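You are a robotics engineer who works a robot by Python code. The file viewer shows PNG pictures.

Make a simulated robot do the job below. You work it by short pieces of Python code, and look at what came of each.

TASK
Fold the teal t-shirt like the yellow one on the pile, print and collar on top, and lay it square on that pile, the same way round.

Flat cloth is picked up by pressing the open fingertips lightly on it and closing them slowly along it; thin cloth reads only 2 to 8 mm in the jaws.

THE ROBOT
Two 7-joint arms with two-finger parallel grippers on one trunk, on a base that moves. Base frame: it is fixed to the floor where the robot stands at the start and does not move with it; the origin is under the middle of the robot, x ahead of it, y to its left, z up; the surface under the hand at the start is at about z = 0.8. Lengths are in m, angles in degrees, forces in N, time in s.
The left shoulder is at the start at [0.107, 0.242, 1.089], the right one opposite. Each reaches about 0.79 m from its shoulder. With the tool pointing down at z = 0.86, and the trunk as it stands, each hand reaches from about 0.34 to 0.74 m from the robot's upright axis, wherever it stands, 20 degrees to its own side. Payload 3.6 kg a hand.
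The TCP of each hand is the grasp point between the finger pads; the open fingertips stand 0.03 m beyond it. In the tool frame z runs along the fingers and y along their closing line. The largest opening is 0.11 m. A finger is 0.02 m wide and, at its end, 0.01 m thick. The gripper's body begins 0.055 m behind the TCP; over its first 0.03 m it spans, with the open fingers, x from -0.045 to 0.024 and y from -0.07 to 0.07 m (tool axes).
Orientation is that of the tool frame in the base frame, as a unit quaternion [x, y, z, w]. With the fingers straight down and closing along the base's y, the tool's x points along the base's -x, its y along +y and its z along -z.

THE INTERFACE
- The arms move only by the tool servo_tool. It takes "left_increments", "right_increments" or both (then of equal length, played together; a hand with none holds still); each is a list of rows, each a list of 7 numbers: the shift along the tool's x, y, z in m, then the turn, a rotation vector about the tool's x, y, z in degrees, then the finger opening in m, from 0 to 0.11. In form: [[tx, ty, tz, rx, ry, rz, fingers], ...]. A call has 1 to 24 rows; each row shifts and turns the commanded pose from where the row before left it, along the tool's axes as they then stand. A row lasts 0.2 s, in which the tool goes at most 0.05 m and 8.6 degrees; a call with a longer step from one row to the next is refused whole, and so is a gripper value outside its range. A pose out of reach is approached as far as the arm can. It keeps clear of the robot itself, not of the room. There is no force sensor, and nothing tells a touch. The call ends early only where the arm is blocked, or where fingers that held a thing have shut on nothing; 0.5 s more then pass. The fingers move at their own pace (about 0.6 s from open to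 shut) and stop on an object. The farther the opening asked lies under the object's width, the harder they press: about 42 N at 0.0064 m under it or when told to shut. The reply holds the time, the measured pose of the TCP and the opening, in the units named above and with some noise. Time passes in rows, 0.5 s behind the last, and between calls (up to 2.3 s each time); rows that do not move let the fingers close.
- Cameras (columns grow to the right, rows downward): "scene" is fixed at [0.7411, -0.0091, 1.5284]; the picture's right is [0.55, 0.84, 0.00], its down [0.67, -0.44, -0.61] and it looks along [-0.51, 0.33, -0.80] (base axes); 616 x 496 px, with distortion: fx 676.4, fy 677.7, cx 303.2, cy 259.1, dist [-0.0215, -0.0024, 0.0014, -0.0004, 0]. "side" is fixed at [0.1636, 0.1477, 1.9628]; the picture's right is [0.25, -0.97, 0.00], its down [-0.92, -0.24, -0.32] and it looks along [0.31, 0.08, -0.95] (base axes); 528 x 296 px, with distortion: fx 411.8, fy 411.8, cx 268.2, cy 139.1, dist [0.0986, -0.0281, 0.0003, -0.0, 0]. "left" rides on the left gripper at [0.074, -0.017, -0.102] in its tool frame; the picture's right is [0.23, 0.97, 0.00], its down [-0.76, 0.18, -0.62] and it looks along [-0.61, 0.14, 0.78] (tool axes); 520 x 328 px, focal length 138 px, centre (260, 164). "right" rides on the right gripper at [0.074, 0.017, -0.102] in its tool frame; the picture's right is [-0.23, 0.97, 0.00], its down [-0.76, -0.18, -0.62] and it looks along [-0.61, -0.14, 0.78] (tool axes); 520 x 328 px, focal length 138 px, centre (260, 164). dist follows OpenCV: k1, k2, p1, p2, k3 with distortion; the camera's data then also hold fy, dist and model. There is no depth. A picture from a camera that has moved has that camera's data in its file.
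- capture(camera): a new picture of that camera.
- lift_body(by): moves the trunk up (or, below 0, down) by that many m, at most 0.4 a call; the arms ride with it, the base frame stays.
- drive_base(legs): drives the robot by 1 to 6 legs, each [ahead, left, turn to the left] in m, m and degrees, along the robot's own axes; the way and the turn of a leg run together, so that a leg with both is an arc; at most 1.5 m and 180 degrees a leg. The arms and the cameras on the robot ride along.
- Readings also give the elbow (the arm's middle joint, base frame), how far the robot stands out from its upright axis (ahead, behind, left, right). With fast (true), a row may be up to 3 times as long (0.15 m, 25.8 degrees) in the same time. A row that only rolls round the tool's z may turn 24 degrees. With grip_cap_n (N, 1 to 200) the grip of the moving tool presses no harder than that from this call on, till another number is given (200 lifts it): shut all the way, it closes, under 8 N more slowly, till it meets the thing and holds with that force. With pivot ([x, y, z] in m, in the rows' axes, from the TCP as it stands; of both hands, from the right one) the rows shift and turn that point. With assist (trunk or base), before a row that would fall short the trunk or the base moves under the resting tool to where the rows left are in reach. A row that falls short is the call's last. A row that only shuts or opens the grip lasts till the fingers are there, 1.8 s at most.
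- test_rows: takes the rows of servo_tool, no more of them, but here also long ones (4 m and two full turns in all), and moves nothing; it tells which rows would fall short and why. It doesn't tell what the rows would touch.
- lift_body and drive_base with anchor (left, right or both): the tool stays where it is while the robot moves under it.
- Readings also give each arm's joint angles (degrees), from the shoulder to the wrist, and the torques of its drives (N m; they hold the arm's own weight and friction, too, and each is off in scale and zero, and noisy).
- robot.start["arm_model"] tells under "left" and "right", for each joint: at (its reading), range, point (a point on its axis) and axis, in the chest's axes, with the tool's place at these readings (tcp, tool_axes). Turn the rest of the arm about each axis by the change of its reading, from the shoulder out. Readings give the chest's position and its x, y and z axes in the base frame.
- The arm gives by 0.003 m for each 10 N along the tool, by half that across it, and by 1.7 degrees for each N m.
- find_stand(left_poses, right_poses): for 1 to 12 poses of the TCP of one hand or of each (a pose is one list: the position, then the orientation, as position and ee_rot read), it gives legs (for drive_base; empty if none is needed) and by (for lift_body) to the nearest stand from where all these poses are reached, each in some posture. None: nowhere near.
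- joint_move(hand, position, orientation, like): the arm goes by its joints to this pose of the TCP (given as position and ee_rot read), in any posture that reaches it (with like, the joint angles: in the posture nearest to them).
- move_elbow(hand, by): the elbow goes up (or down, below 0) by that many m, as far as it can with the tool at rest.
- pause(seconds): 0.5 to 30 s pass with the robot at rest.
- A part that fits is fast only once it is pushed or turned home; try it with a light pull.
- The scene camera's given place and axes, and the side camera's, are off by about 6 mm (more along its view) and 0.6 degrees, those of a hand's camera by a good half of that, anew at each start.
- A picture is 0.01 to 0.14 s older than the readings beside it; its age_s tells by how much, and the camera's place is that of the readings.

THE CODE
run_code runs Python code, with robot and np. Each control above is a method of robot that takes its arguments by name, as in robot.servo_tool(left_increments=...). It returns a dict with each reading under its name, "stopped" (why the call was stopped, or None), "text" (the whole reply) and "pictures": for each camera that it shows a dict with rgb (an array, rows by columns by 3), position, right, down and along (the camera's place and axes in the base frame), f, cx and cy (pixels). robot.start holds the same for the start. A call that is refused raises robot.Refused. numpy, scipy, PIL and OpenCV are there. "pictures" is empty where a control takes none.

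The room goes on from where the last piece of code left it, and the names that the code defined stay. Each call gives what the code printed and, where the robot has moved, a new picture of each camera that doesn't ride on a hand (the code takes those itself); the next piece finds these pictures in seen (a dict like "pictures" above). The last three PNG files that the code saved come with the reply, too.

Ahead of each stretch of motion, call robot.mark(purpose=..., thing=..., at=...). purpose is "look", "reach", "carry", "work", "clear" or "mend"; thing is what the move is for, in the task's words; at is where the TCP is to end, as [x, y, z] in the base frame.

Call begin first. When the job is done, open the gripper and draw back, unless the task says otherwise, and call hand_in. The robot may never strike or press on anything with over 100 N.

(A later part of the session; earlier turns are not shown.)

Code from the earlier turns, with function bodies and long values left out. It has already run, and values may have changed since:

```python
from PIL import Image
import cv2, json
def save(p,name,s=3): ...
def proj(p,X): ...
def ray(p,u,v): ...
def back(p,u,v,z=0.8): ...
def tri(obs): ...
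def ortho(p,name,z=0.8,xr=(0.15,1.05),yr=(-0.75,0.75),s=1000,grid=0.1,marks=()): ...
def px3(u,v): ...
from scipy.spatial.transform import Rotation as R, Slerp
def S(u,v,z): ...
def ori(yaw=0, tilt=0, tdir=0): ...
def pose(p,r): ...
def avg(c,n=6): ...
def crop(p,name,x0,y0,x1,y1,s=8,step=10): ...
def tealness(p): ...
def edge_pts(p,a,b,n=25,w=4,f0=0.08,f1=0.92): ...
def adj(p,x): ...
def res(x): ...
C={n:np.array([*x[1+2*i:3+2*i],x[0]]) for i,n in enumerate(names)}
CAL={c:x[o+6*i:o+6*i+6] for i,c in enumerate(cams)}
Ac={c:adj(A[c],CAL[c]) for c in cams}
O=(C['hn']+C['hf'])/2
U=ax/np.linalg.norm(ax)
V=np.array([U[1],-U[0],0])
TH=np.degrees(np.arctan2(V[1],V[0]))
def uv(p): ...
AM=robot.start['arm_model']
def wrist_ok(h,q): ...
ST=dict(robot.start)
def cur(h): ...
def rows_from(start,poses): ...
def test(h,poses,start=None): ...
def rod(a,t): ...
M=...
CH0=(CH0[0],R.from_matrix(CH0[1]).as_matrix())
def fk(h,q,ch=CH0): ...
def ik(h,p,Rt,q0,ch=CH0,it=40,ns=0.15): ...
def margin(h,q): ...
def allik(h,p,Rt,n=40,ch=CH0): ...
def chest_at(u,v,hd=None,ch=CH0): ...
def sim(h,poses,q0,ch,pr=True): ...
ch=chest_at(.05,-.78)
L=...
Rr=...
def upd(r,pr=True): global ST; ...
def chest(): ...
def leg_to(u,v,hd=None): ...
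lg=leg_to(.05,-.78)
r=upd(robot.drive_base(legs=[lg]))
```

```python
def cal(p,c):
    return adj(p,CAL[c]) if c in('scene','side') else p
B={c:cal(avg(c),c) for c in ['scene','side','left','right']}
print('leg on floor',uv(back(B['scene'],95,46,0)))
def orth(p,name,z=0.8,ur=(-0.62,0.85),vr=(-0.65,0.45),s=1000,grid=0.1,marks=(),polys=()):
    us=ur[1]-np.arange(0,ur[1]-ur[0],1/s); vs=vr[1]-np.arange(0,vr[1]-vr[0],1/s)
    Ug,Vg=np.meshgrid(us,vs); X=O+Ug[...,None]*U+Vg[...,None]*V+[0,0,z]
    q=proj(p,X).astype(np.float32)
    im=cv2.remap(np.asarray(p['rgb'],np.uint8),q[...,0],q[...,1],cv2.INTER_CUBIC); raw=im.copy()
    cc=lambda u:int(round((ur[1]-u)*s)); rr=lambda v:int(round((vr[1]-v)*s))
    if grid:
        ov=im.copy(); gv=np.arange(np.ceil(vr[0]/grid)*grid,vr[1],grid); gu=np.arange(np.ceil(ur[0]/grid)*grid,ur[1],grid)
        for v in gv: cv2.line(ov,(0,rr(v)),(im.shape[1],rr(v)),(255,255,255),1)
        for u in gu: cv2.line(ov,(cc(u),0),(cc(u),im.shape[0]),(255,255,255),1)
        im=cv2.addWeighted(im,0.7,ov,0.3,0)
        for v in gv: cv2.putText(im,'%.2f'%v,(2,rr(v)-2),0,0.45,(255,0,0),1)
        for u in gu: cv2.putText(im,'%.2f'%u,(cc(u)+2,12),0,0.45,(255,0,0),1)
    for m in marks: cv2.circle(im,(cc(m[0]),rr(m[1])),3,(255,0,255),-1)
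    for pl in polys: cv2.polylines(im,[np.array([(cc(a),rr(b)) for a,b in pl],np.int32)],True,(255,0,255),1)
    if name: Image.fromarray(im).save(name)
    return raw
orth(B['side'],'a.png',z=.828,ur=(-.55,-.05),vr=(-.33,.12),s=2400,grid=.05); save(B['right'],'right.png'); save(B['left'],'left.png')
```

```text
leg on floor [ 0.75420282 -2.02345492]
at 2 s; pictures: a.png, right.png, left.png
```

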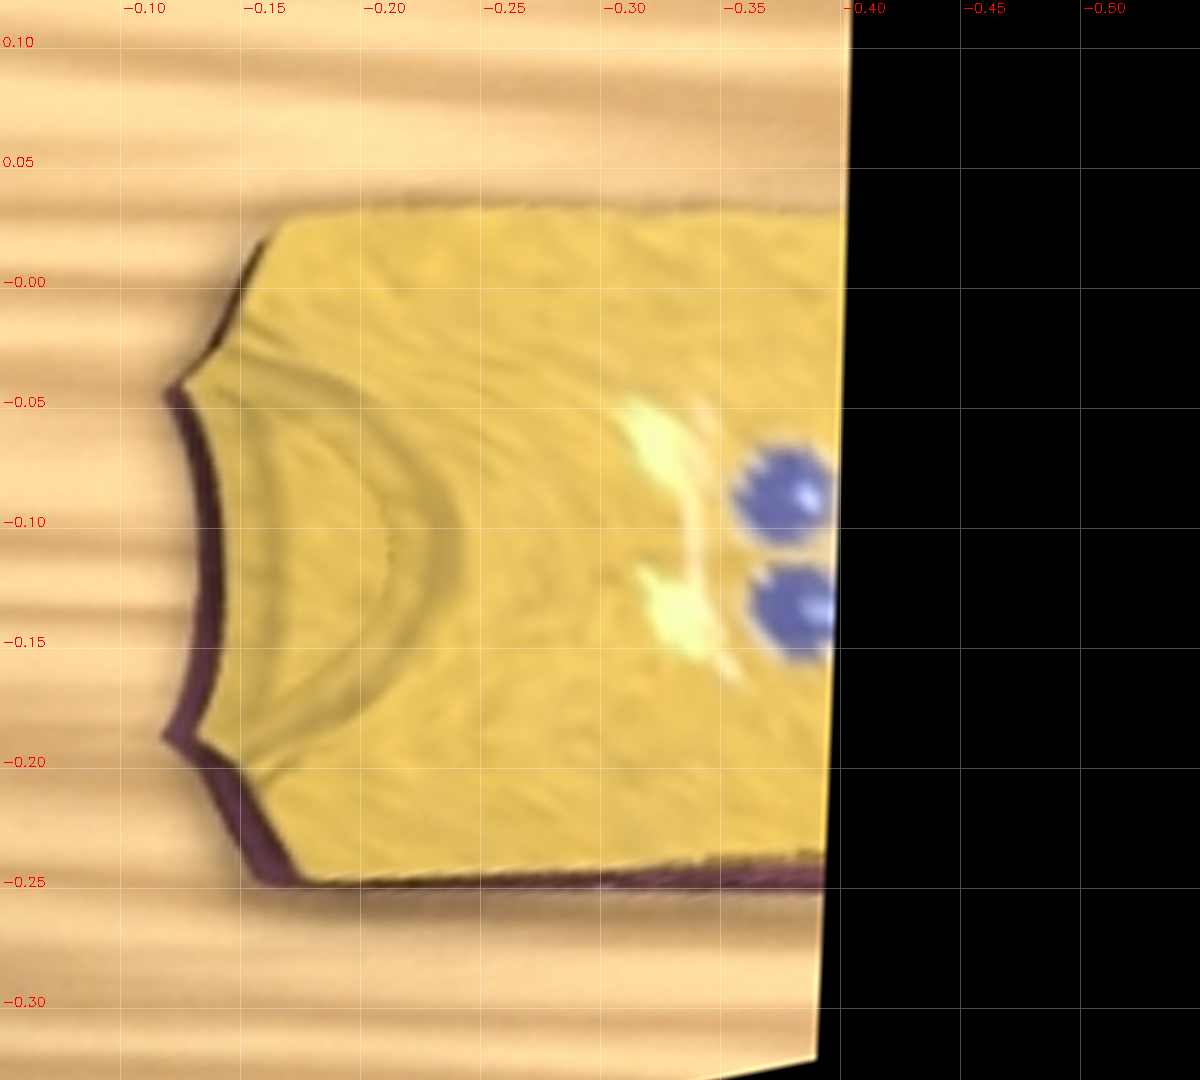

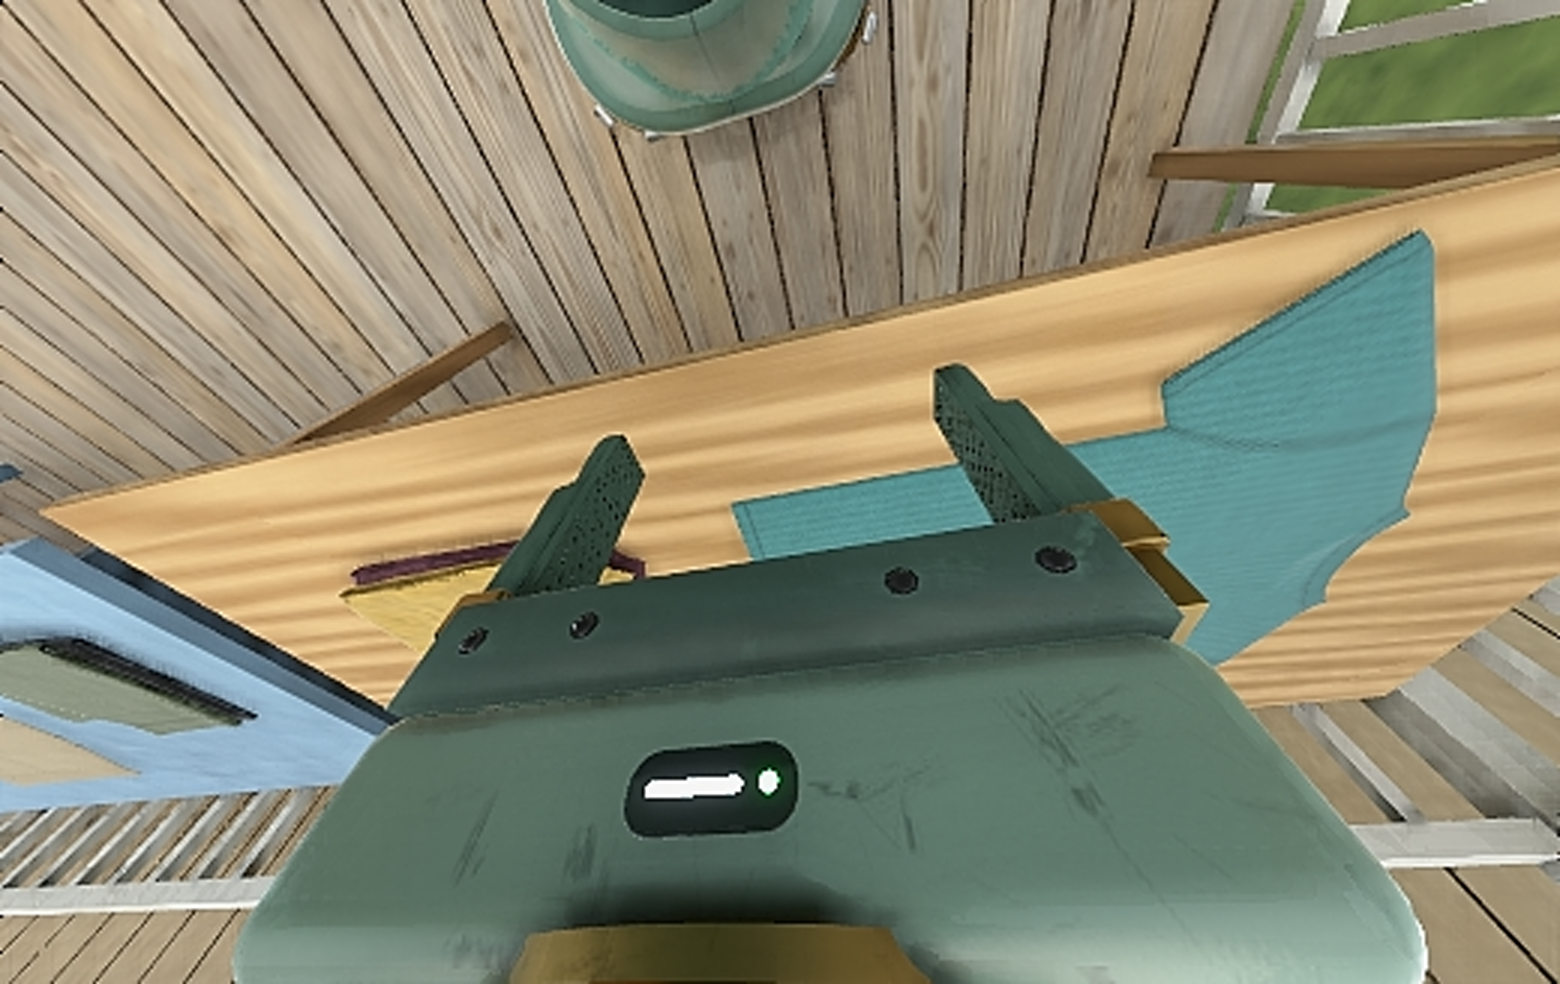

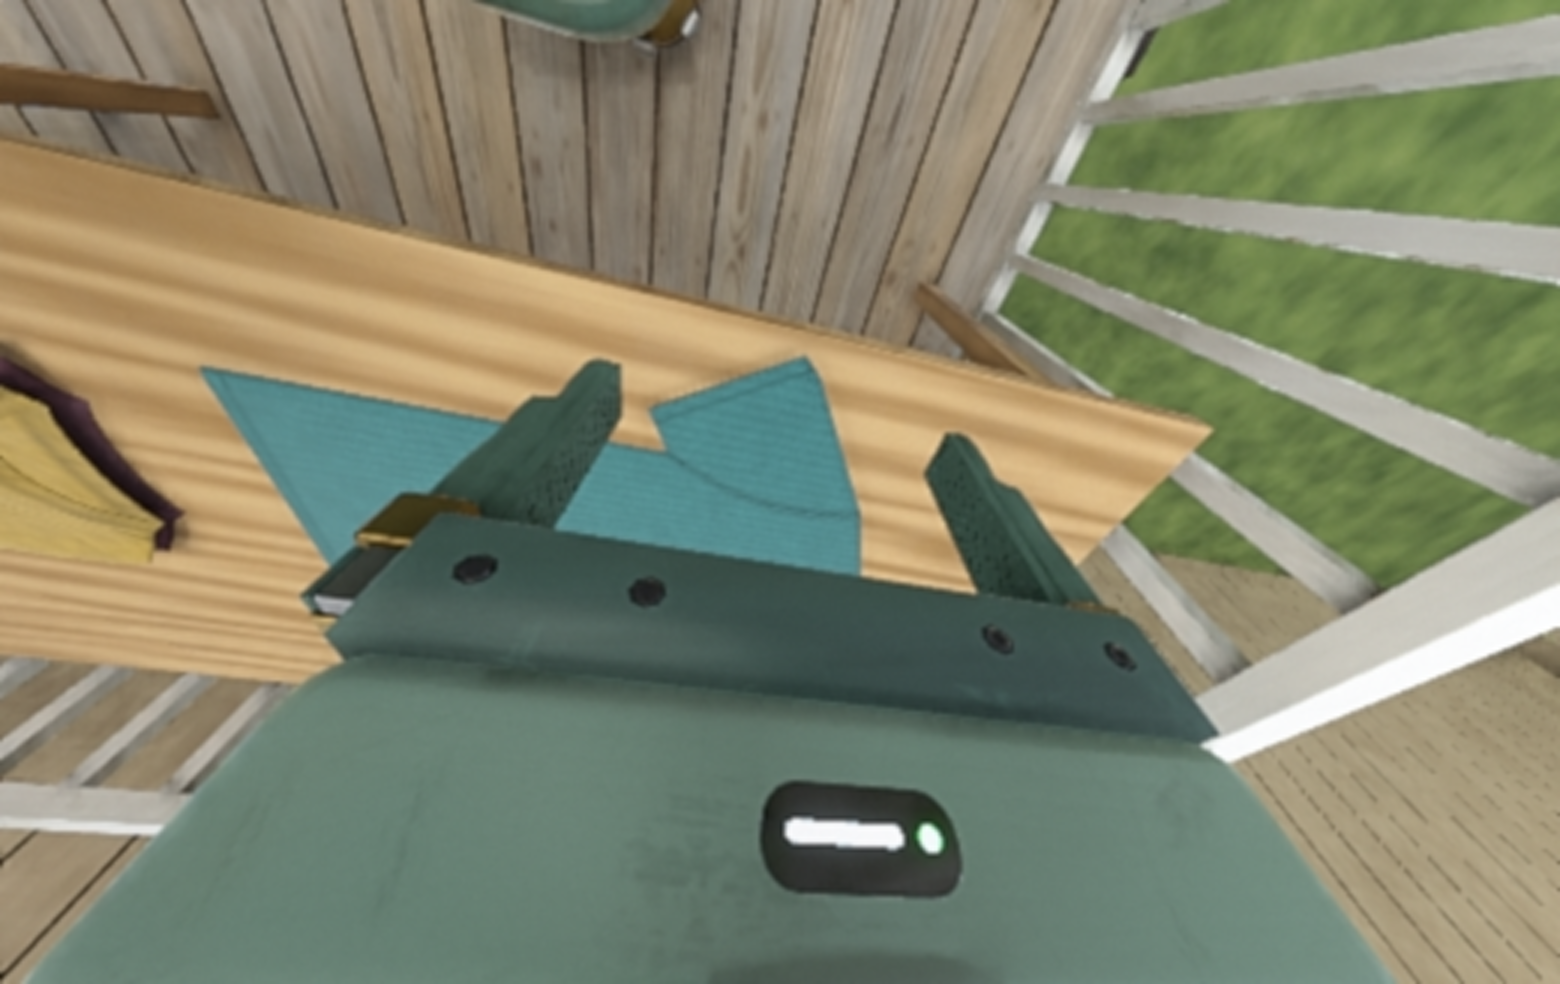

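```python
print('legR',uv(back(B['right'],*px3(507,333),0)),uv(back(B['left'],*px3(218,105),0)),'legL',uv(back(B['left'],*px3(925,288),0)))
print('table corners',uv(back(B['right'],*px3(40,512),.8)),uv(back(B['left'],*px3(1213,430),.8)))
print('rail',uv(back(B['left'],*px3(1075,120),0.0)),uv(back(B['left'],*px3(985,305),0.0)))
print('base',[ (uv(back(B['right'],*px3(a,b),.2))-uv(ST['robot x, y, heading'])).round(2) for a,b in [(550,10),(600,110),(660,135),(750,115),(830,80),(870,20)]])
print('yellow fold n',tri([(B['right'],*px3(341,596)),(Ac['right'],56.5,168.5)]))
from scipy.interpolate import PchipInterpolator, CubicSpline
def path(start,wps,n,g0=None,ease=True,w=None):
    # smooth path through waypoints (p,R,g); n rows
    ps=np.array([start[0]]+[np.array(q[0]) for q in wps]); rs=[start[1]]+[q[1] for q in wps]
    gs=[g0 if g0 is not None else wps[0][2]]+[q[2] for q in wps]
    d=np.array([max(np.linalg.norm(ps[i+1]-ps[i]),np.degrees((rs[i].inv()*rs[i+1]).magnitude())*0.05/8.6*0.7,1e-3) for i in range(len(wps))]) if w is None else np.array(w,float)
    s=np.r_[0,np.cumsum(d)]/d.sum(); s[-1]=1
    f=PchipInterpolator(s,ps); sl=Slerp(s,R.concatenate(rs))
    t=np.arange(1,n+1)/n
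    if ease:
        k=np.arange(n)+.5; vel=np.minimum(1,np.minimum(k+.5,n-k+.5)/2.6); t=np.cumsum(vel)/vel.sum()
    t=np.clip(t,0,1)
    return [(f(a),sl(a),float(np.interp(a,s,gs))) for a in t]
CMD={}
def start_of(h): return CMD.get(h) or cur(h)
def servo(left=None,right=None,dry=False,**kw):
    a={}
    for h,ps in(('left',left),('right',right)):
        if ps is not None:
            rows=rows_from(start_of(h),ps); a[h+'_increments']=rows; rr=np.array(rows)
            print(h,'rows',len(rows),'max step %.3f %.1f'%(np.linalg.norm(rr[:,:3],axis=1).max(),np.linalg.norm(rr[:,3:6],axis=1).max()))
    if dry:
        t=robot.test_rows(**a)['text']; print(t); return t
    r=upd(robot.servo_tool(**a,**kw))
    for h,ps in(('left',left),('right',right)):
        if ps is not None:
            CMD[h]=(np.array(ps[-1][0]),ps[-1][1]); p,q=cur(h); d=p-CMD[h][0]
            print('  ',h,'meas-cmd uvz mm',np.round([d@U*1e3,d@V*1e3,d[2]*1e3],1),'deg',np.degrees((q*CMD[h][1].inv()).as_rotvec()).round(1))
            if r['stopped']: CMD.pop(h)
    if r['stopped']: print(r['text'])
    return r
pL=S(.52,-.326,.91)
q,e,a,el=ik('left',pL,ori(TH-90),[95,78,-77,104,129,-117,-30],chest());print(q,e,a,el)
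r=upd(robot.joint_move(hand='left',position=list(map(float,pL)),orientation=list(map(float,ori(TH-90).as_quat())),like=list(map(float,q))))
print(r['left_elbow'])
```

```text
legR [-0.68254602 -0.32696414] [-0.67101939 -0.3397307 ] legL [ 0.89641311 -0.35220693]
table corners [-0.72852893 -0.4027413 ] [ 0.94857699 -0.40193899]
rail [ 1.06225871 -0.72309975] [ 1.06906288 -0.35027757]
base [array([-0.23,  0.01]), array([-0.22,  0.13]), array([-0.13,  0.18]), array([0.03, 0.19]), array([0.16, 0.18]), array([0.23, 0.13])]
yellow fold n (array([ 0.39002242, -0.5783374 ,  0.82523669]), [array([-0.1,  0.1]), array([ 0.1, -0. ])])
[  95.77092232   82.04368987  -78.93355765  103.65938599  127.13580131
 -113.88611287  -31.32261323] 2.7194799110210365e-16 5.610057578998395e-14 [-0.07268558  0.47254134  1.08485668]
stopped None t 4.8
  left uv [ 0.52   -0.3261] z 0.91 g 0.1101 q [  92.   82.  -74.  104.  127. -115.  -31.] tq [9.97, 3.31, 6.73, 0.79, 0.02, -0.09, 0.03]
  right uv [ 0.0965 -0.4349] z 1.0331 g 0.1101 q [138.   5. -94. 109. 151. -94. 128.] tq [10.42, 3.11, 5.95, -3.32, 0.03, -0.01, 0.02]
  base [ 0.051 -0.775] 5.1 chest [-0.112, -0.0797, 1.0947]
[-0.073, 0.4731, 1.083]
at 5 s; pictures: scene, side
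```

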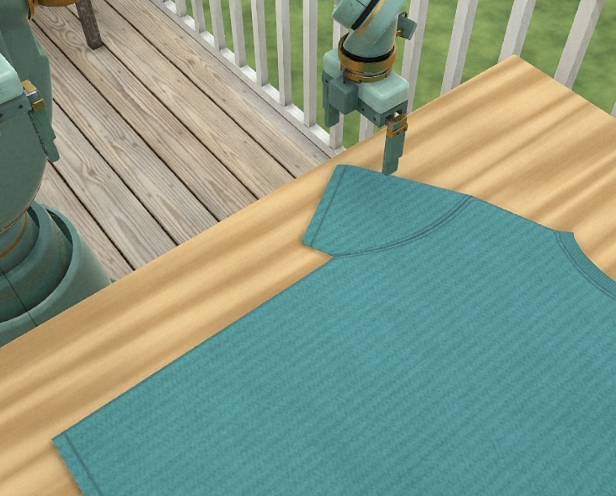

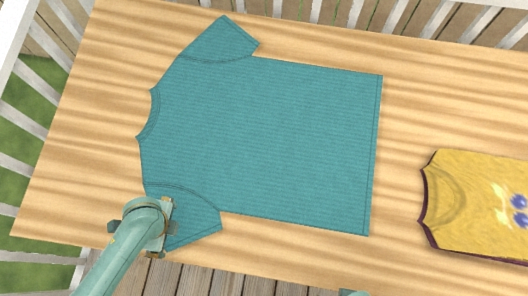

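```python
CMD={}
Lp=path(cur('left'),[(S(.52,-.326,.839),ori(TH-90),.05)],10,g0=.11)
Rp=path(cur('right'),[(S(.05,-.275,.90),ori(TH,25,TH),.045),(S(.0405,-.2415,.840),ori(TH,30,TH),.045)],10,g0=.11)
t=servo(Lp,Rp,dry=True)
if 'short' not in t:
    servo(Lp,Rp)
    def hand(h,name=None,s=3):
        p=robot.capture(camera=h)['pictures'][h]; save(p,name or h+'.png',s); return p
    pl=hand('left');pr=hand('right')
```

```text
left rows 10 max step 0.009 0.0
right rows 10 max step 0.035 4.0
every row is in reach
left rows 10 max step 0.009 0.0
right rows 10 max step 0.035 4.0
stopped None t 8.0
  left uv [ 0.5203 -0.3263] z 0.8393 g 0.0499 q [  83.   81.  -77.  103.  116. -100.  -38.] tq [9.8, 4.91, 6.36, 0.89, -0.01, -0.02, -0.05]
  right uv [ 0.0402 -0.2412] z 0.8413 g 0.0461 q [ 112.   11. -115.  104.   84.  -82.  127.] tq [13.37, -0.07, 7.09, -0.76, -0.38, -0.13, -0.01]
  base [ 0.051 -0.775] 5.1 chest [-0.112, -0.0797, 1.0947]
   left meas-cmd uvz mm [ 0.3 -0.3  0.3] deg [-0.3  0.2  0. ]
   right meas-cmd uvz mm [-0.3  0.3  1.3] deg [0.1 0.1 0.1]
at 8 s; pictures: scene, side, left.png, right.png
```

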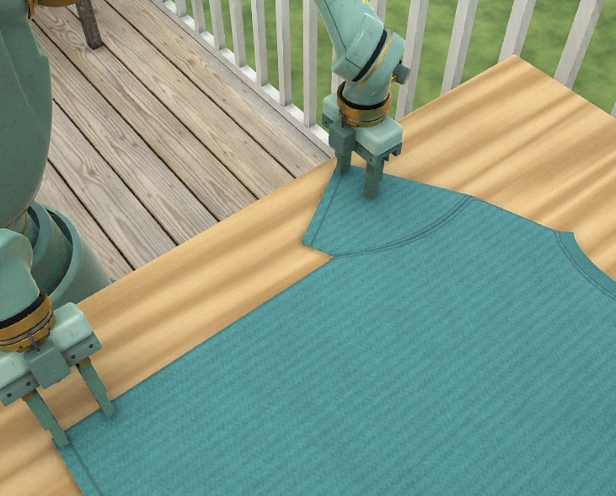

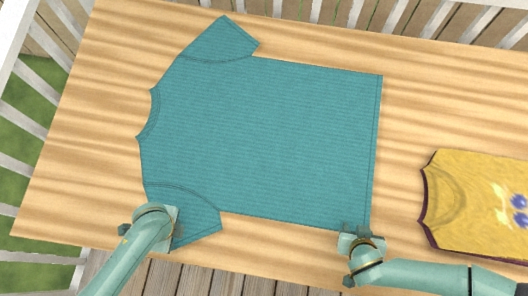

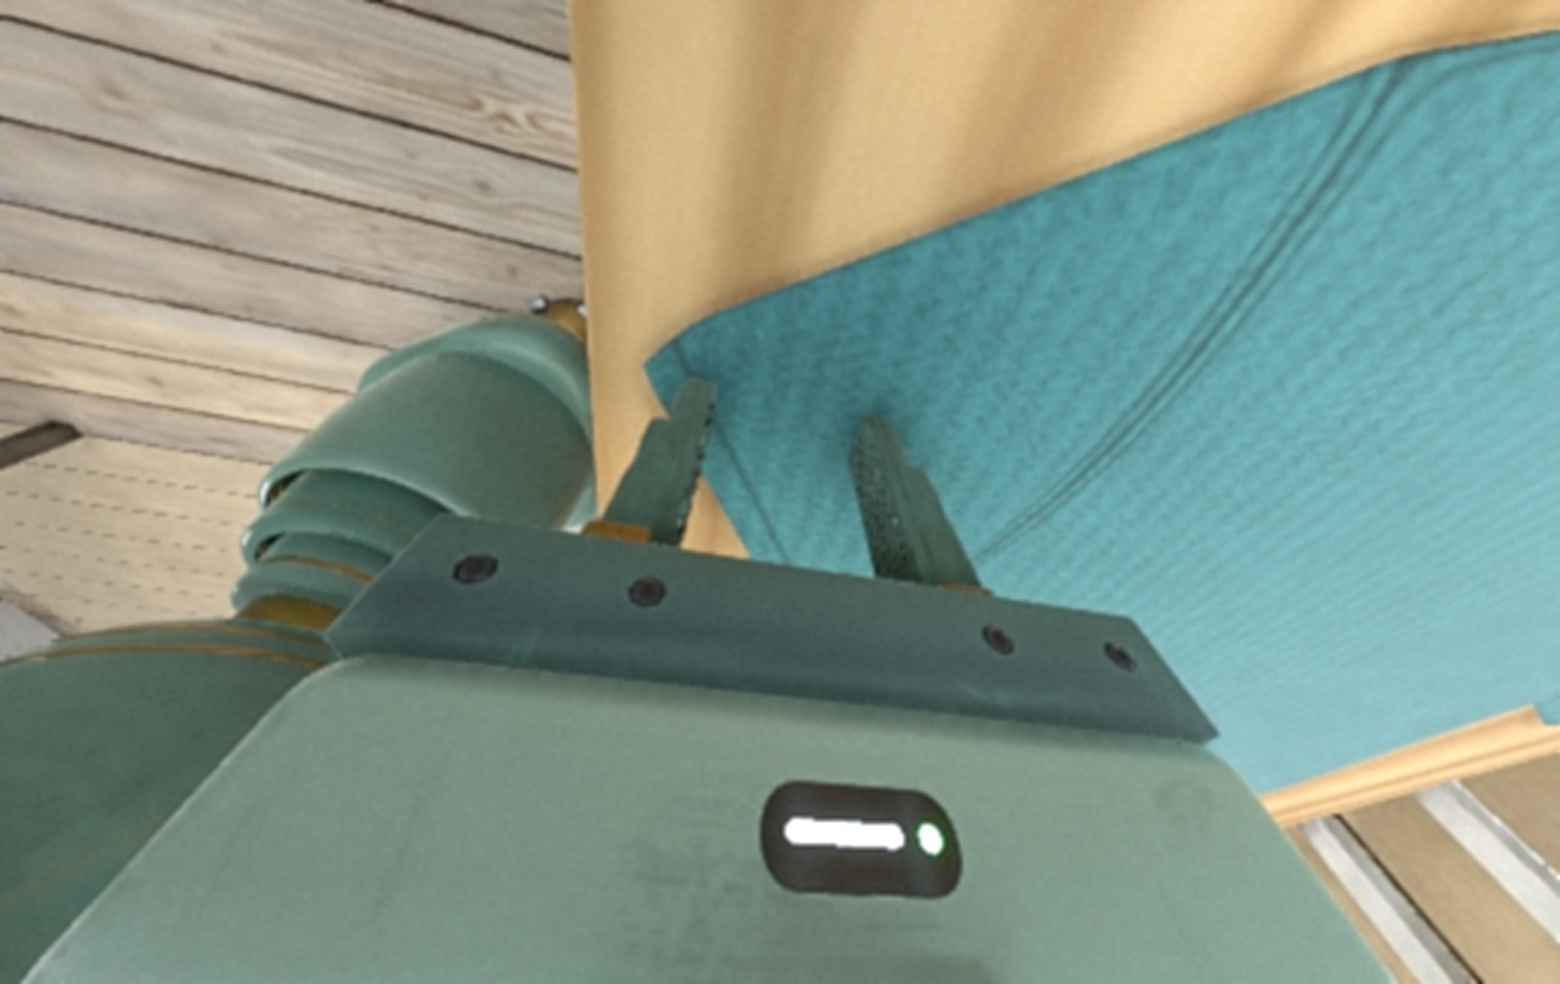

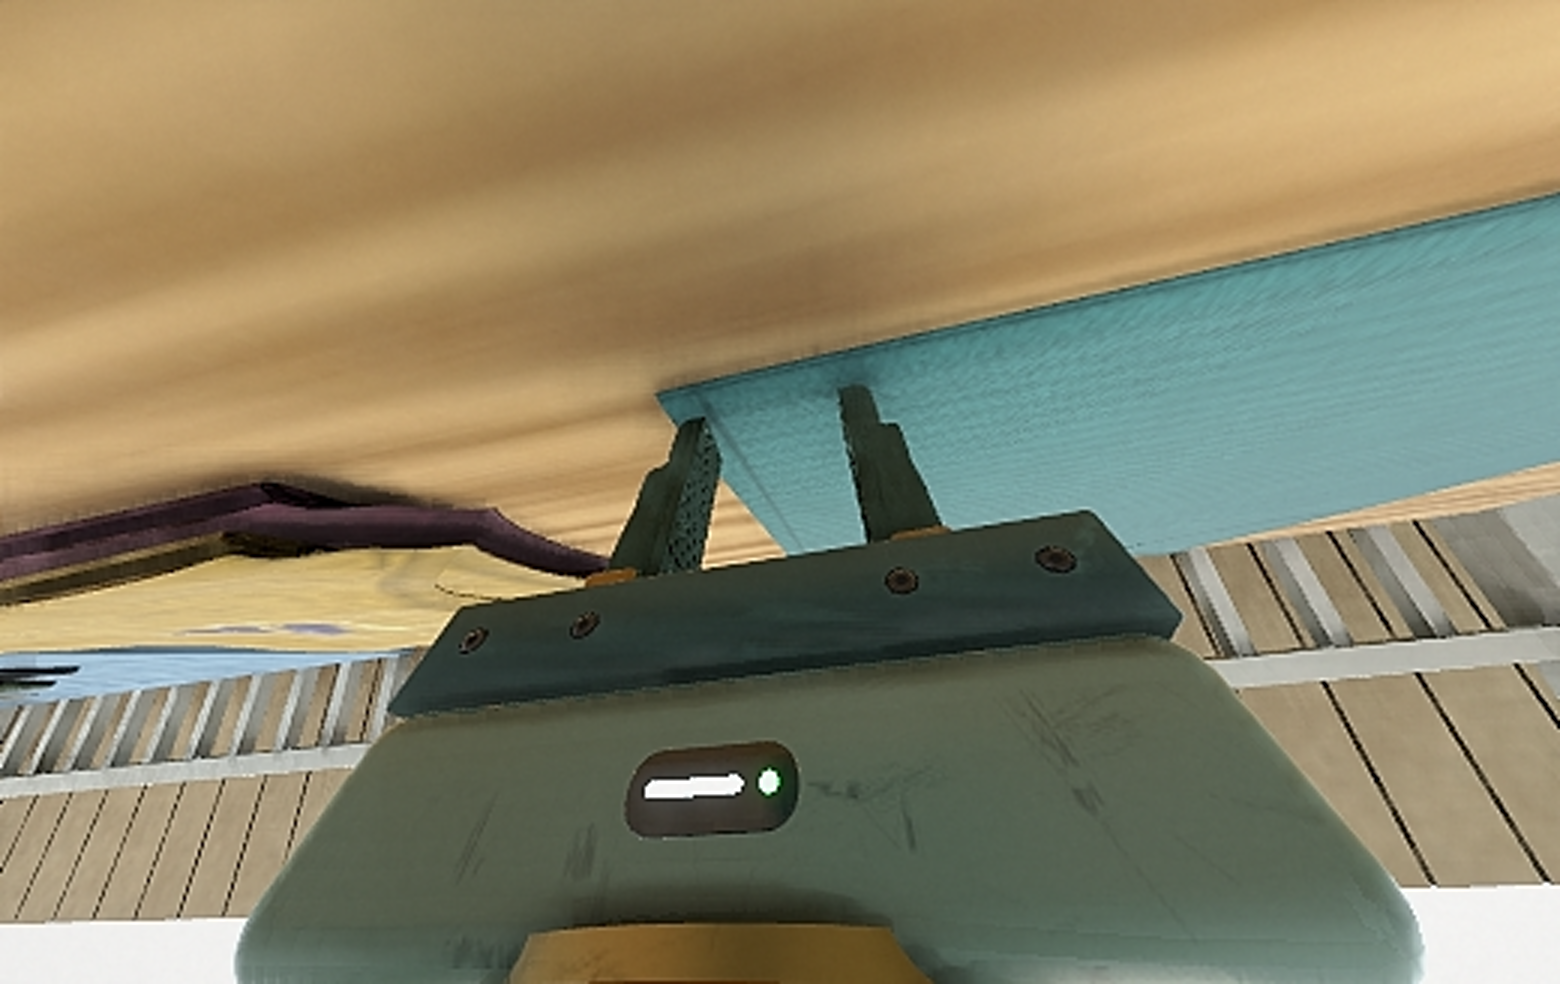

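```python
print(tri([(pr,*px3(655,393)),(B['side'],*proj(B['side'],C['hn'])),(B['scene'],*proj(B['scene'],C['hn']))]))
print(tri([(pl,*px3(644,364)),(B['side'],*proj(B['side'],C['tn'])),(B['scene'],*proj(B['scene'],C['tn']))]))
def force(h,tq0):
    q=ST[h+'_joint angles']; t,Rm,pts,axs=fk(h,q,chest()); J=np.cross(axs,t-pts)
    d=np.array(ST[h+'_joint torques'])-np.array(tq0); F=-np.linalg.lstsq(J,d,rcond=None)[0]
    return np.round([F@U,F@V,F[2]],1)
TQ={h:ST[h+'_joint torques'] for h in('left','right')}
Lp=path(CMD['left'],[(S(.52,-.326,.830),ori(TH-90),.05)],3)
Rp=path(CMD['right'],[(S(.0405,-.240,.830),ori(TH,30,TH),.045)],3)
servo(Lp,Rp)
for h in TQ: print(h,force(h,TQ[h]))
```

```text
(array([ 0.33456221, -0.09136266,  0.80294833]), [array([-0.5, -0.3]), array([-0. , -0.3]), array([ 0.1, -0.4])])
(array([0.15647197, 0.42890163, 0.80560765]), [array([-5.2, -2. ]), array([ 1. , -1.5]), array([0.5, 0.3])])
left rows 3 max step 0.005 0.0
right rows 3 max step 0.005 0.0
stopped None t 9.1
  left uv [ 0.52  -0.327] z 0.8312 g 0.0499 q [ 82.  81. -77. 102. 115. -98. -39.] tq [9.39, 5.51, 5.81, 0.45, -0.05, -0.08, -0.05]
  right uv [ 0.0407 -0.2404] z 0.8337 g 0.0438 q [ 111.   11. -115.  104.   82.  -82.  127.] tq [10.44, 0.48, 4.14, 0.62, 0.46, 0.2, 0.11]
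  base [ 0.051 -0.775] 5.1 chest [-0.1127, -0.0799, 1.095]
   left meas-cmd uvz mm [-0.  -1.   1.2] deg [-0.3  0.1  0. ]
   right meas-cmd uvz mm [ 0.2 -0.4  3.7] deg [ 0.2 -0.4  0.2]
left [-1.2  0.6  1. ]
right [3.9 3.7 4.9]
at 9 s; pictures: scene, side
```

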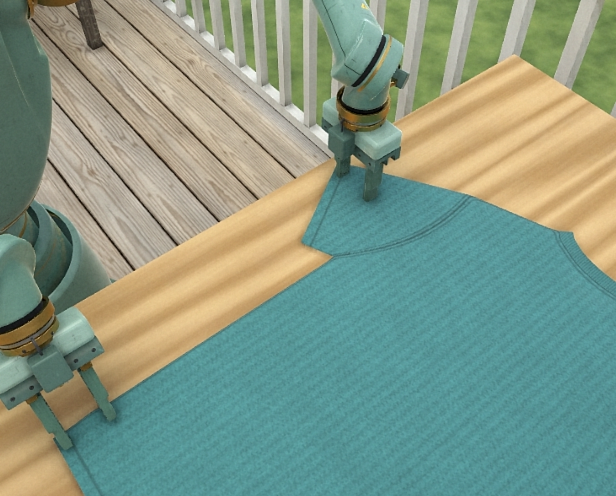

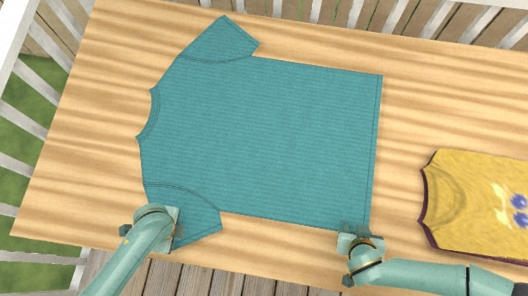

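```python
def pinch(h,g0,dirv,dz=0,n=7,frac=1.0):
    p,r=CMD[h]; p=p+[0,0,dz]; out=[(p,r,g0)]
    for i in range(1,n+1):
        g=g0*(1-i/n); out.append((p+np.array(dirv)*frac*(g0-max(g,.004))/2,r,g))
    out.append((out[-1][0],r,0)); return out
servo(pinch('left',.05,V,-.002),pinch('right',.045,U,0))
for h in TQ: print(h,force(h,TQ[h]))
pl=hand('left');pr=hand('right')
sc=robot.capture(camera='scene')['pictures']['scene']; save(sc,'scene.png',2.5)
```

```text
left rows 9 max step 0.004 0.0
right rows 9 max step 0.003 0.0
stopped None t 11.0
  left uv [ 0.5201 -0.304 ] z 0.8308 g 0.0032 q [  82.   77.  -77.   97.  115. -100.  -40.] tq [9.18, 3.75, 5.15, 0.3, -0.27, 0.13, -0.08]
  right uv [ 0.0592 -0.2403] z 0.8339 g 0.0058 q [ 111.    7. -114.  100.   84.  -83.  128.] tq [10.44, -0.84, 5.21, 0.03, 0.26, 0.55, 0.06]
  base [ 0.051 -0.775] 5.1 chest [-0.1131, -0.0804, 1.0949]
   left meas-cmd uvz mm [ 0.1 -1.   2.8] deg [-0.3  0.2  0. ]
   right meas-cmd uvz mm [-1.8 -0.3  3.9] deg [-0.  -0.6  0.1]
left [-0.5 -3.9  5.4]
right [-0.8  0.8  6.6]
at 11 s; pictures: scene, side, left.png, right.png, scene.png
```

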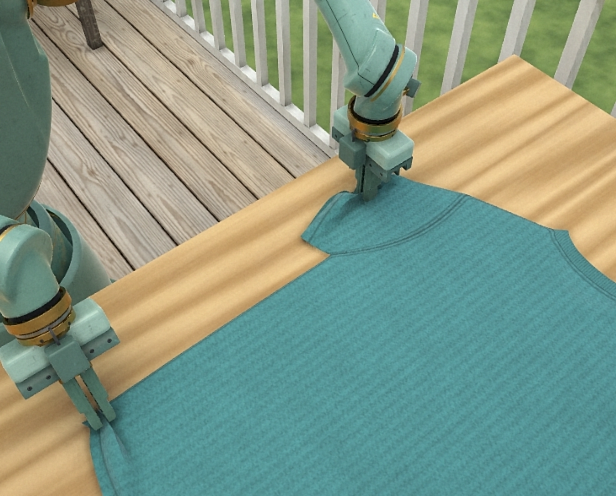

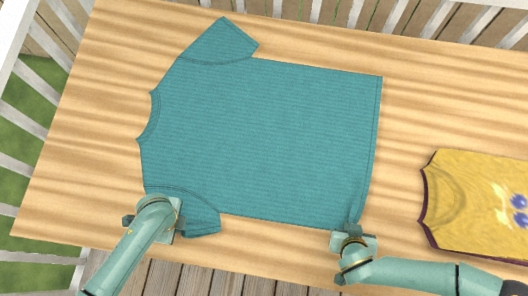

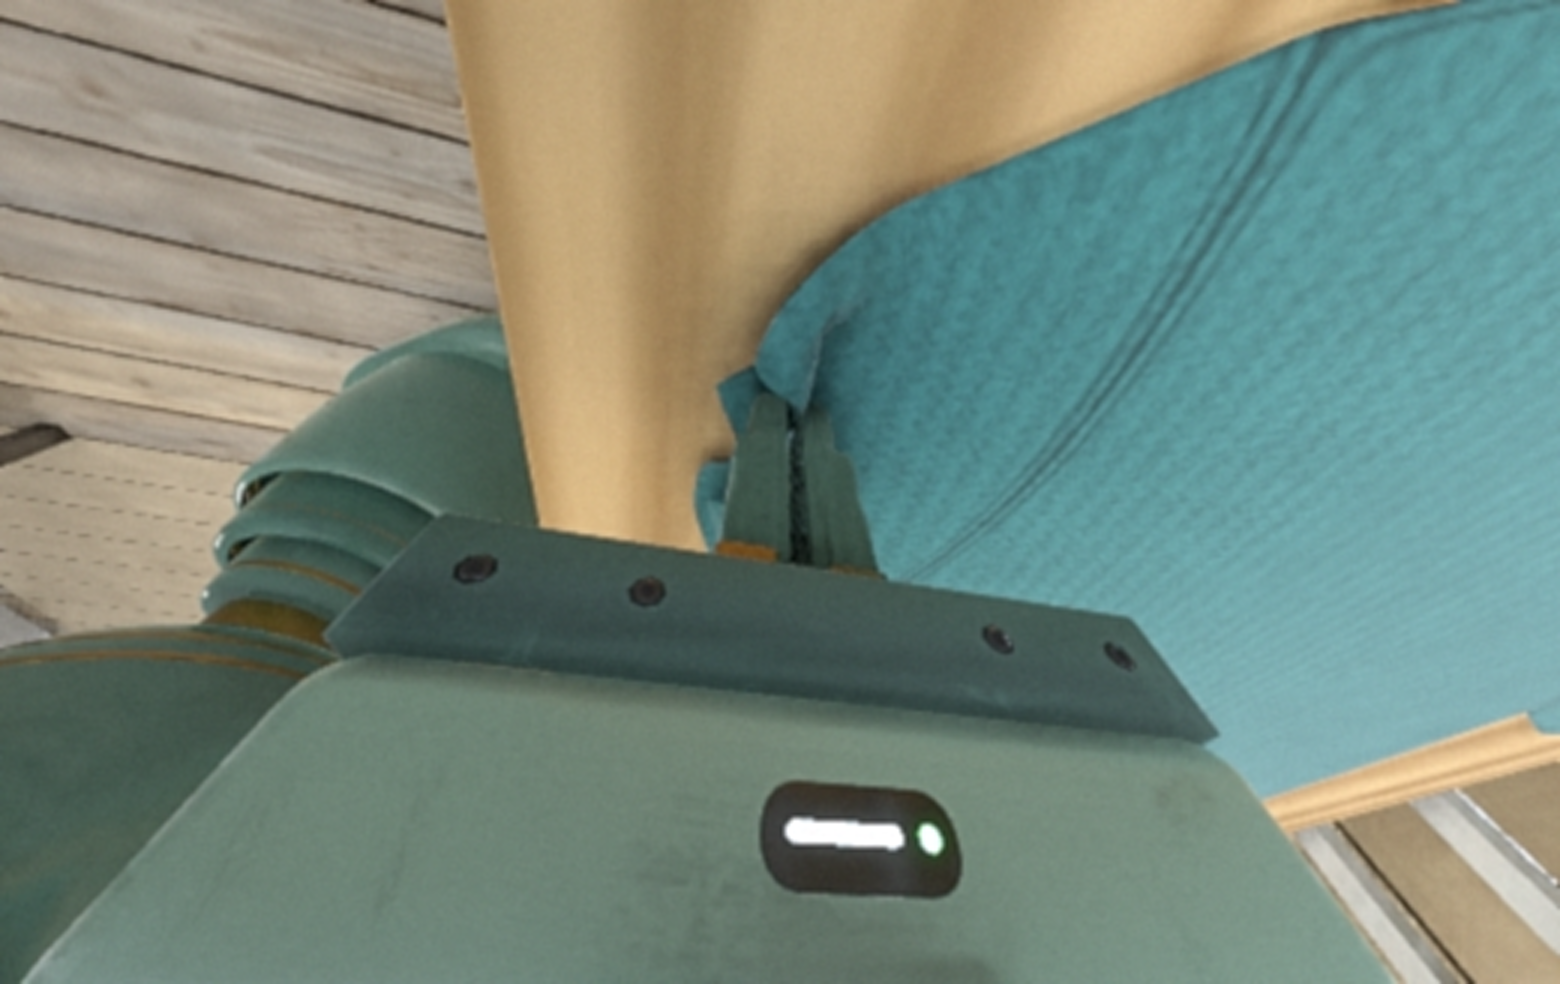

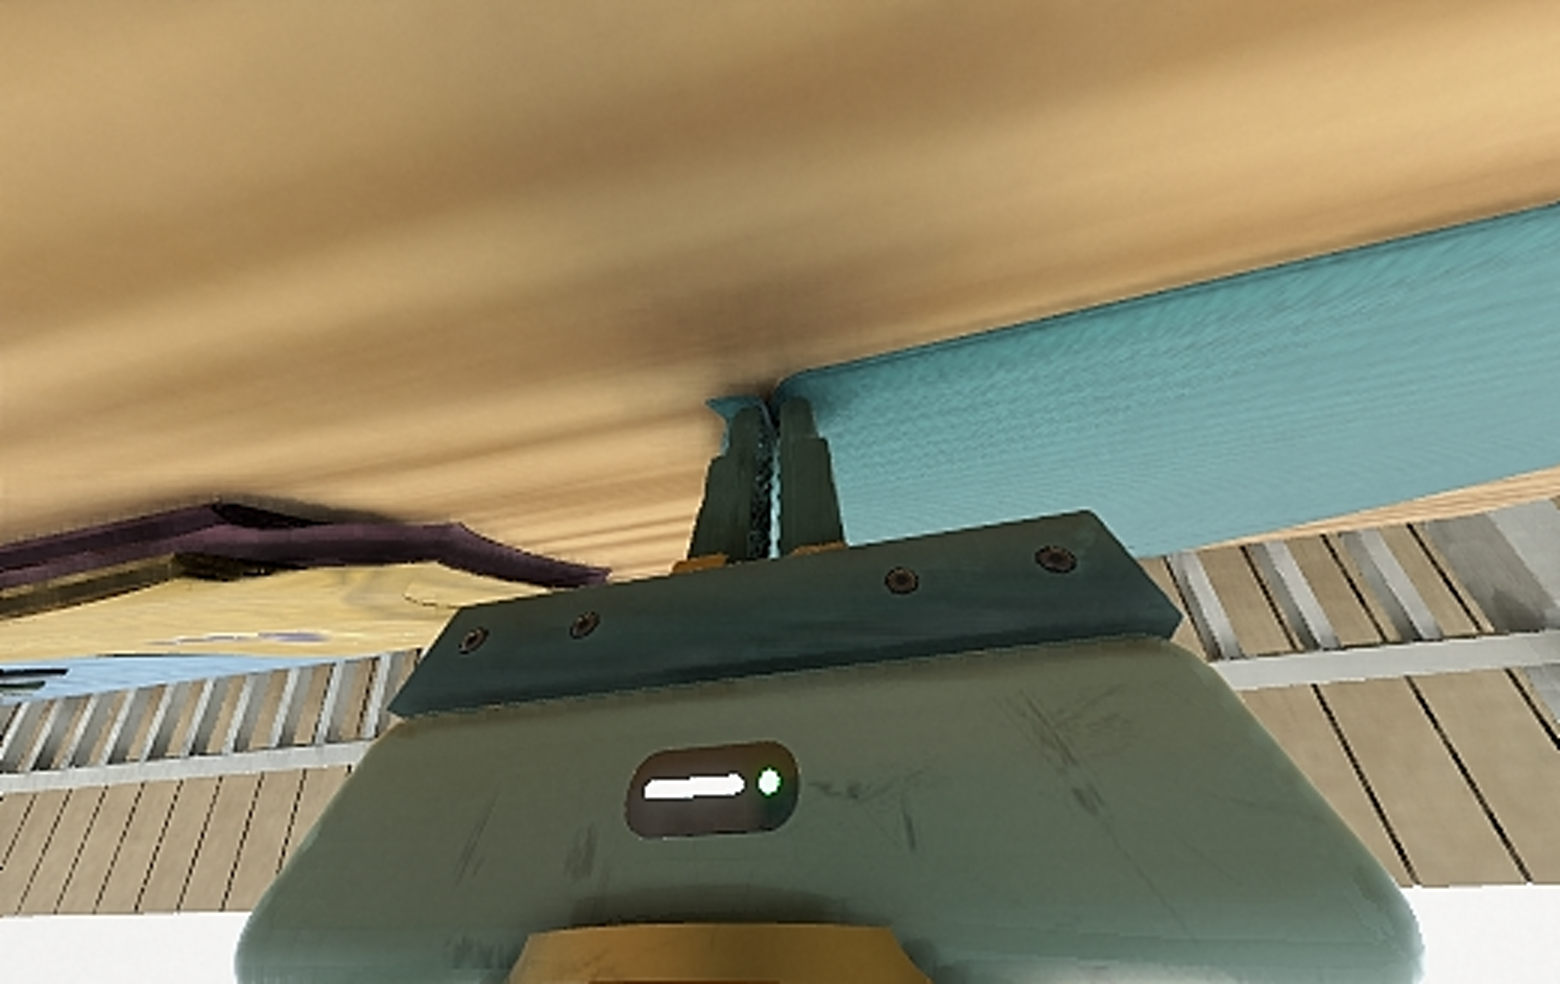

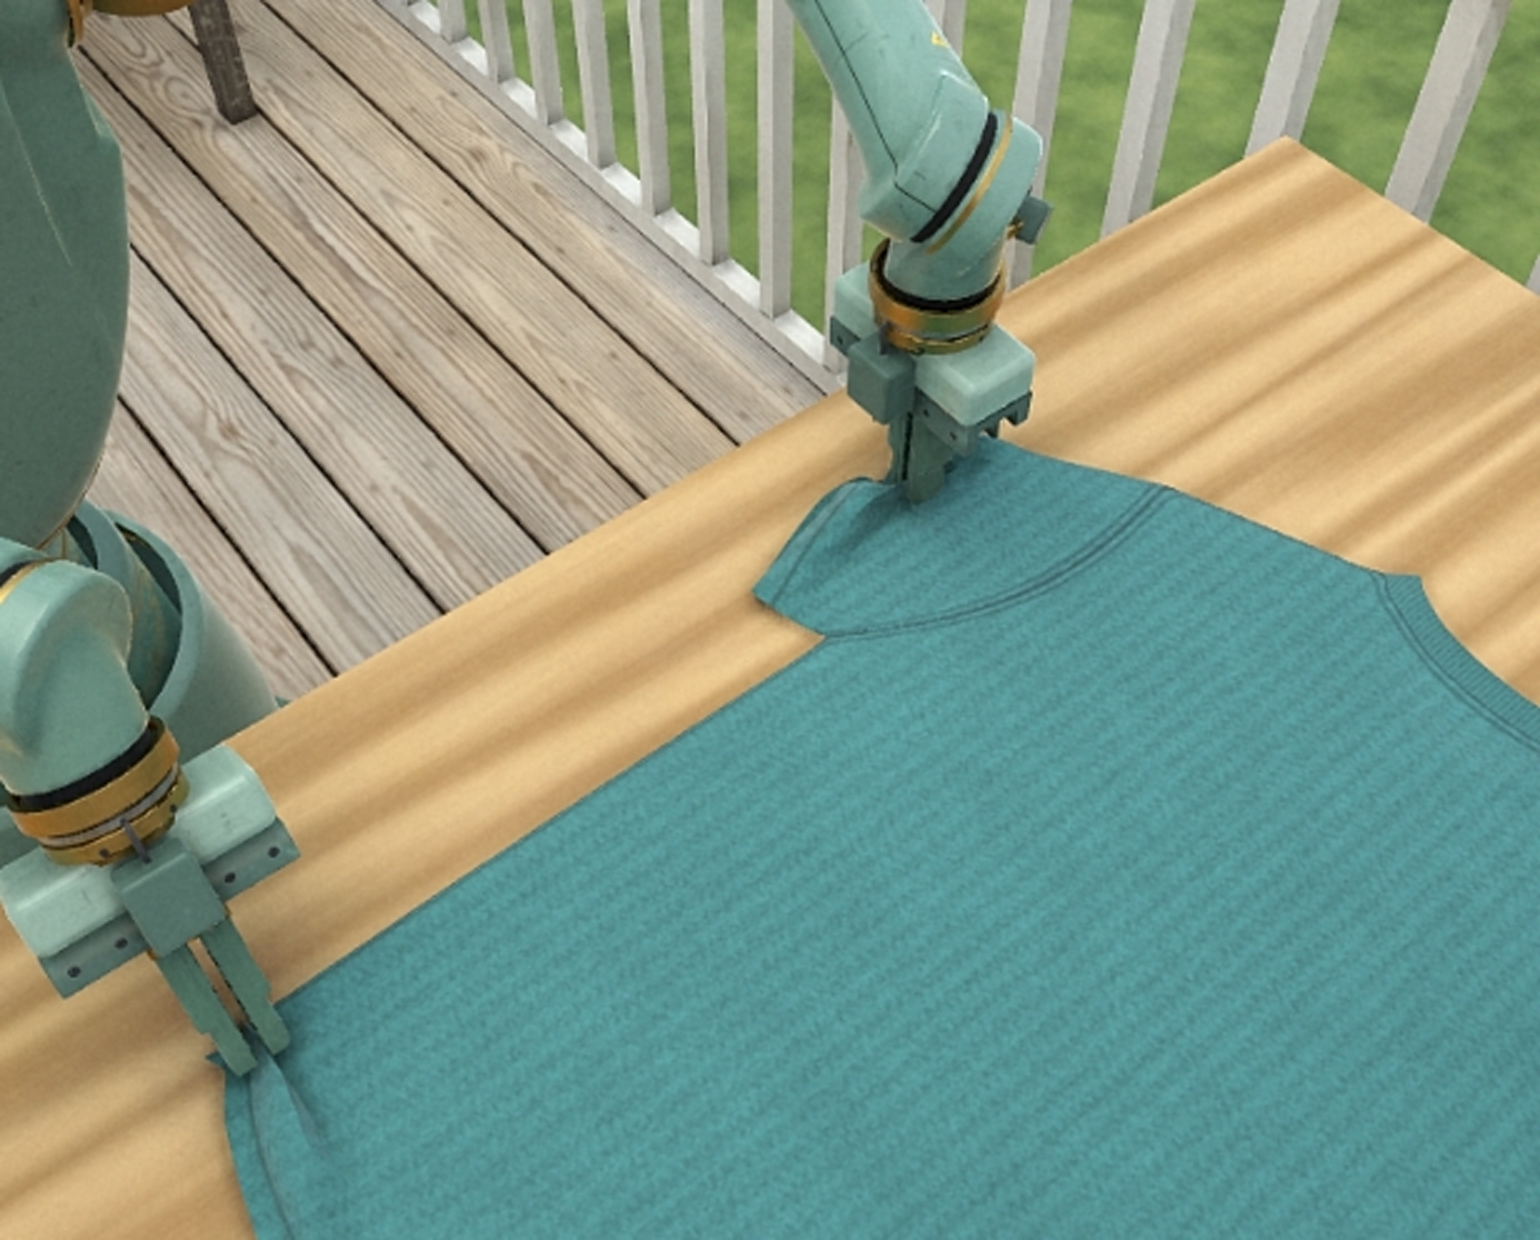

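```python
robot.mark(purpose='work',thing='teal t-shirt: draw it nearer',at=list(map(float,S(.52,-.519,.85))))
Lp=path(CMD['left'],[(S(.52,-.32,.845),ori(TH-90),0),(S(.52,-.519,.848),ori(TH-90),0)],12)
Rp=path(CMD['right'],[(S(.061,-.256,.846),ori(TH,28,TH),0),(S(.061,-.452,.848),ori(TH,15,TH),0)],12)
t=servo(Lp,Rp,dry=True)
if 'short' not in t:
    servo(Lp,Rp)
    def look(ur=(-0.2,0.85),vr=(-0.6,0.3),s=1300,z=.803,scene=True,**k):
        global sd,sc
        sd=cal(avg('side',4),'side'); sc=cal(avg('scene',3),'scene')
        orth(sd,'o_side.png',z=z,ur=ur,vr=vr,s=s,grid=.05,**k)
        if scene: save(sc,'scene.png',2.5)
    look()
```

```text
left rows 12 max step 0.025 0.0
right rows 12 max step 0.024 1.4
right hand would fall short: row 11, 12 (row 11: the arm would meet the robot's body; short by 0.01 m and 1.0 degrees; the last pose is in reach with the trunk moved by 0.05 m; with assist the robot looks for a place from which the rows are in reach)
at 11 s; pictures: scene, side
```

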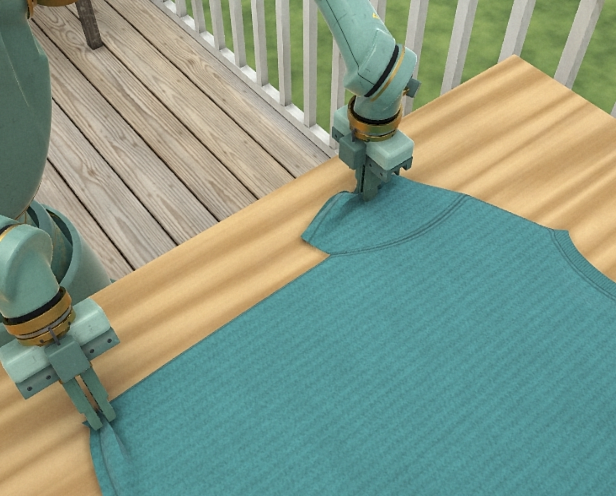

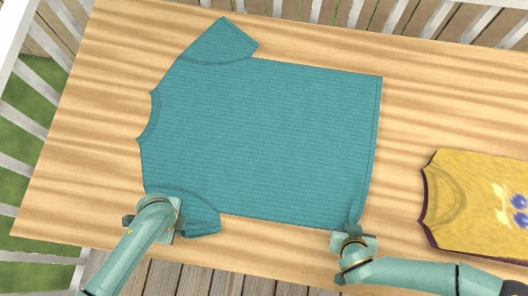

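```python
def look(ur=(-0.2,0.85),vr=(-0.6,0.3),s=1300,z=.803,scene=True,**k):
    global sd,sc
    sd=cal(avg('side',4),'side'); sc=cal(avg('scene',3),'scene')
    orth(sd,'o_side.png',z=z,ur=ur,vr=vr,s=s,grid=.05,**k)
    if scene: save(sc,'scene.png',2.5)
Rp=path(CMD['right'],[(S(.061,-.255,.846),ori(TH,27,TH),0),(S(.061,-.445,.85),ori(TH,3,TH),0)],12)
t=servo(Lp,Rp,dry=True)
if 'short' not in t:
    servo(Lp,Rp); look()
```

```text
left rows 12 max step 0.025 0.0
right rows 12 max step 0.024 2.6
every row is in reach
left rows 12 max step 0.025 0.0
right rows 12 max step 0.024 2.6
stopped None t 13.9
  left uv [ 0.5196 -0.5187] z 0.8488 g 0.0032 q [ 84. 117. -88. 136. 110. -86. -46.] tq [0.06, 4.31, 5.02, 0.24, 0.12, -0.16, -0.01]
  right uv [ 0.0606 -0.4447] z 0.8509 g 0.0035 q [ 117.    5. -110.  124.  111.  -82.  141.] tq [10.76, 0.72, 6.5, -0.34, 0.06, 0.0, 0.02]
  base [ 0.051 -0.775] 5.1 chest [-0.1117, -0.0798, 1.0941]
   left meas-cmd uvz mm [-0.4  0.3  0.8] deg [-0.2  0.3  0. ]
   right meas-cmd uvz mm [-0.4  0.3  0.9] deg [ 0.1 -0.2 -0.2]
at 14 s; pictures: scene, side, o_side.png, scene.png
```

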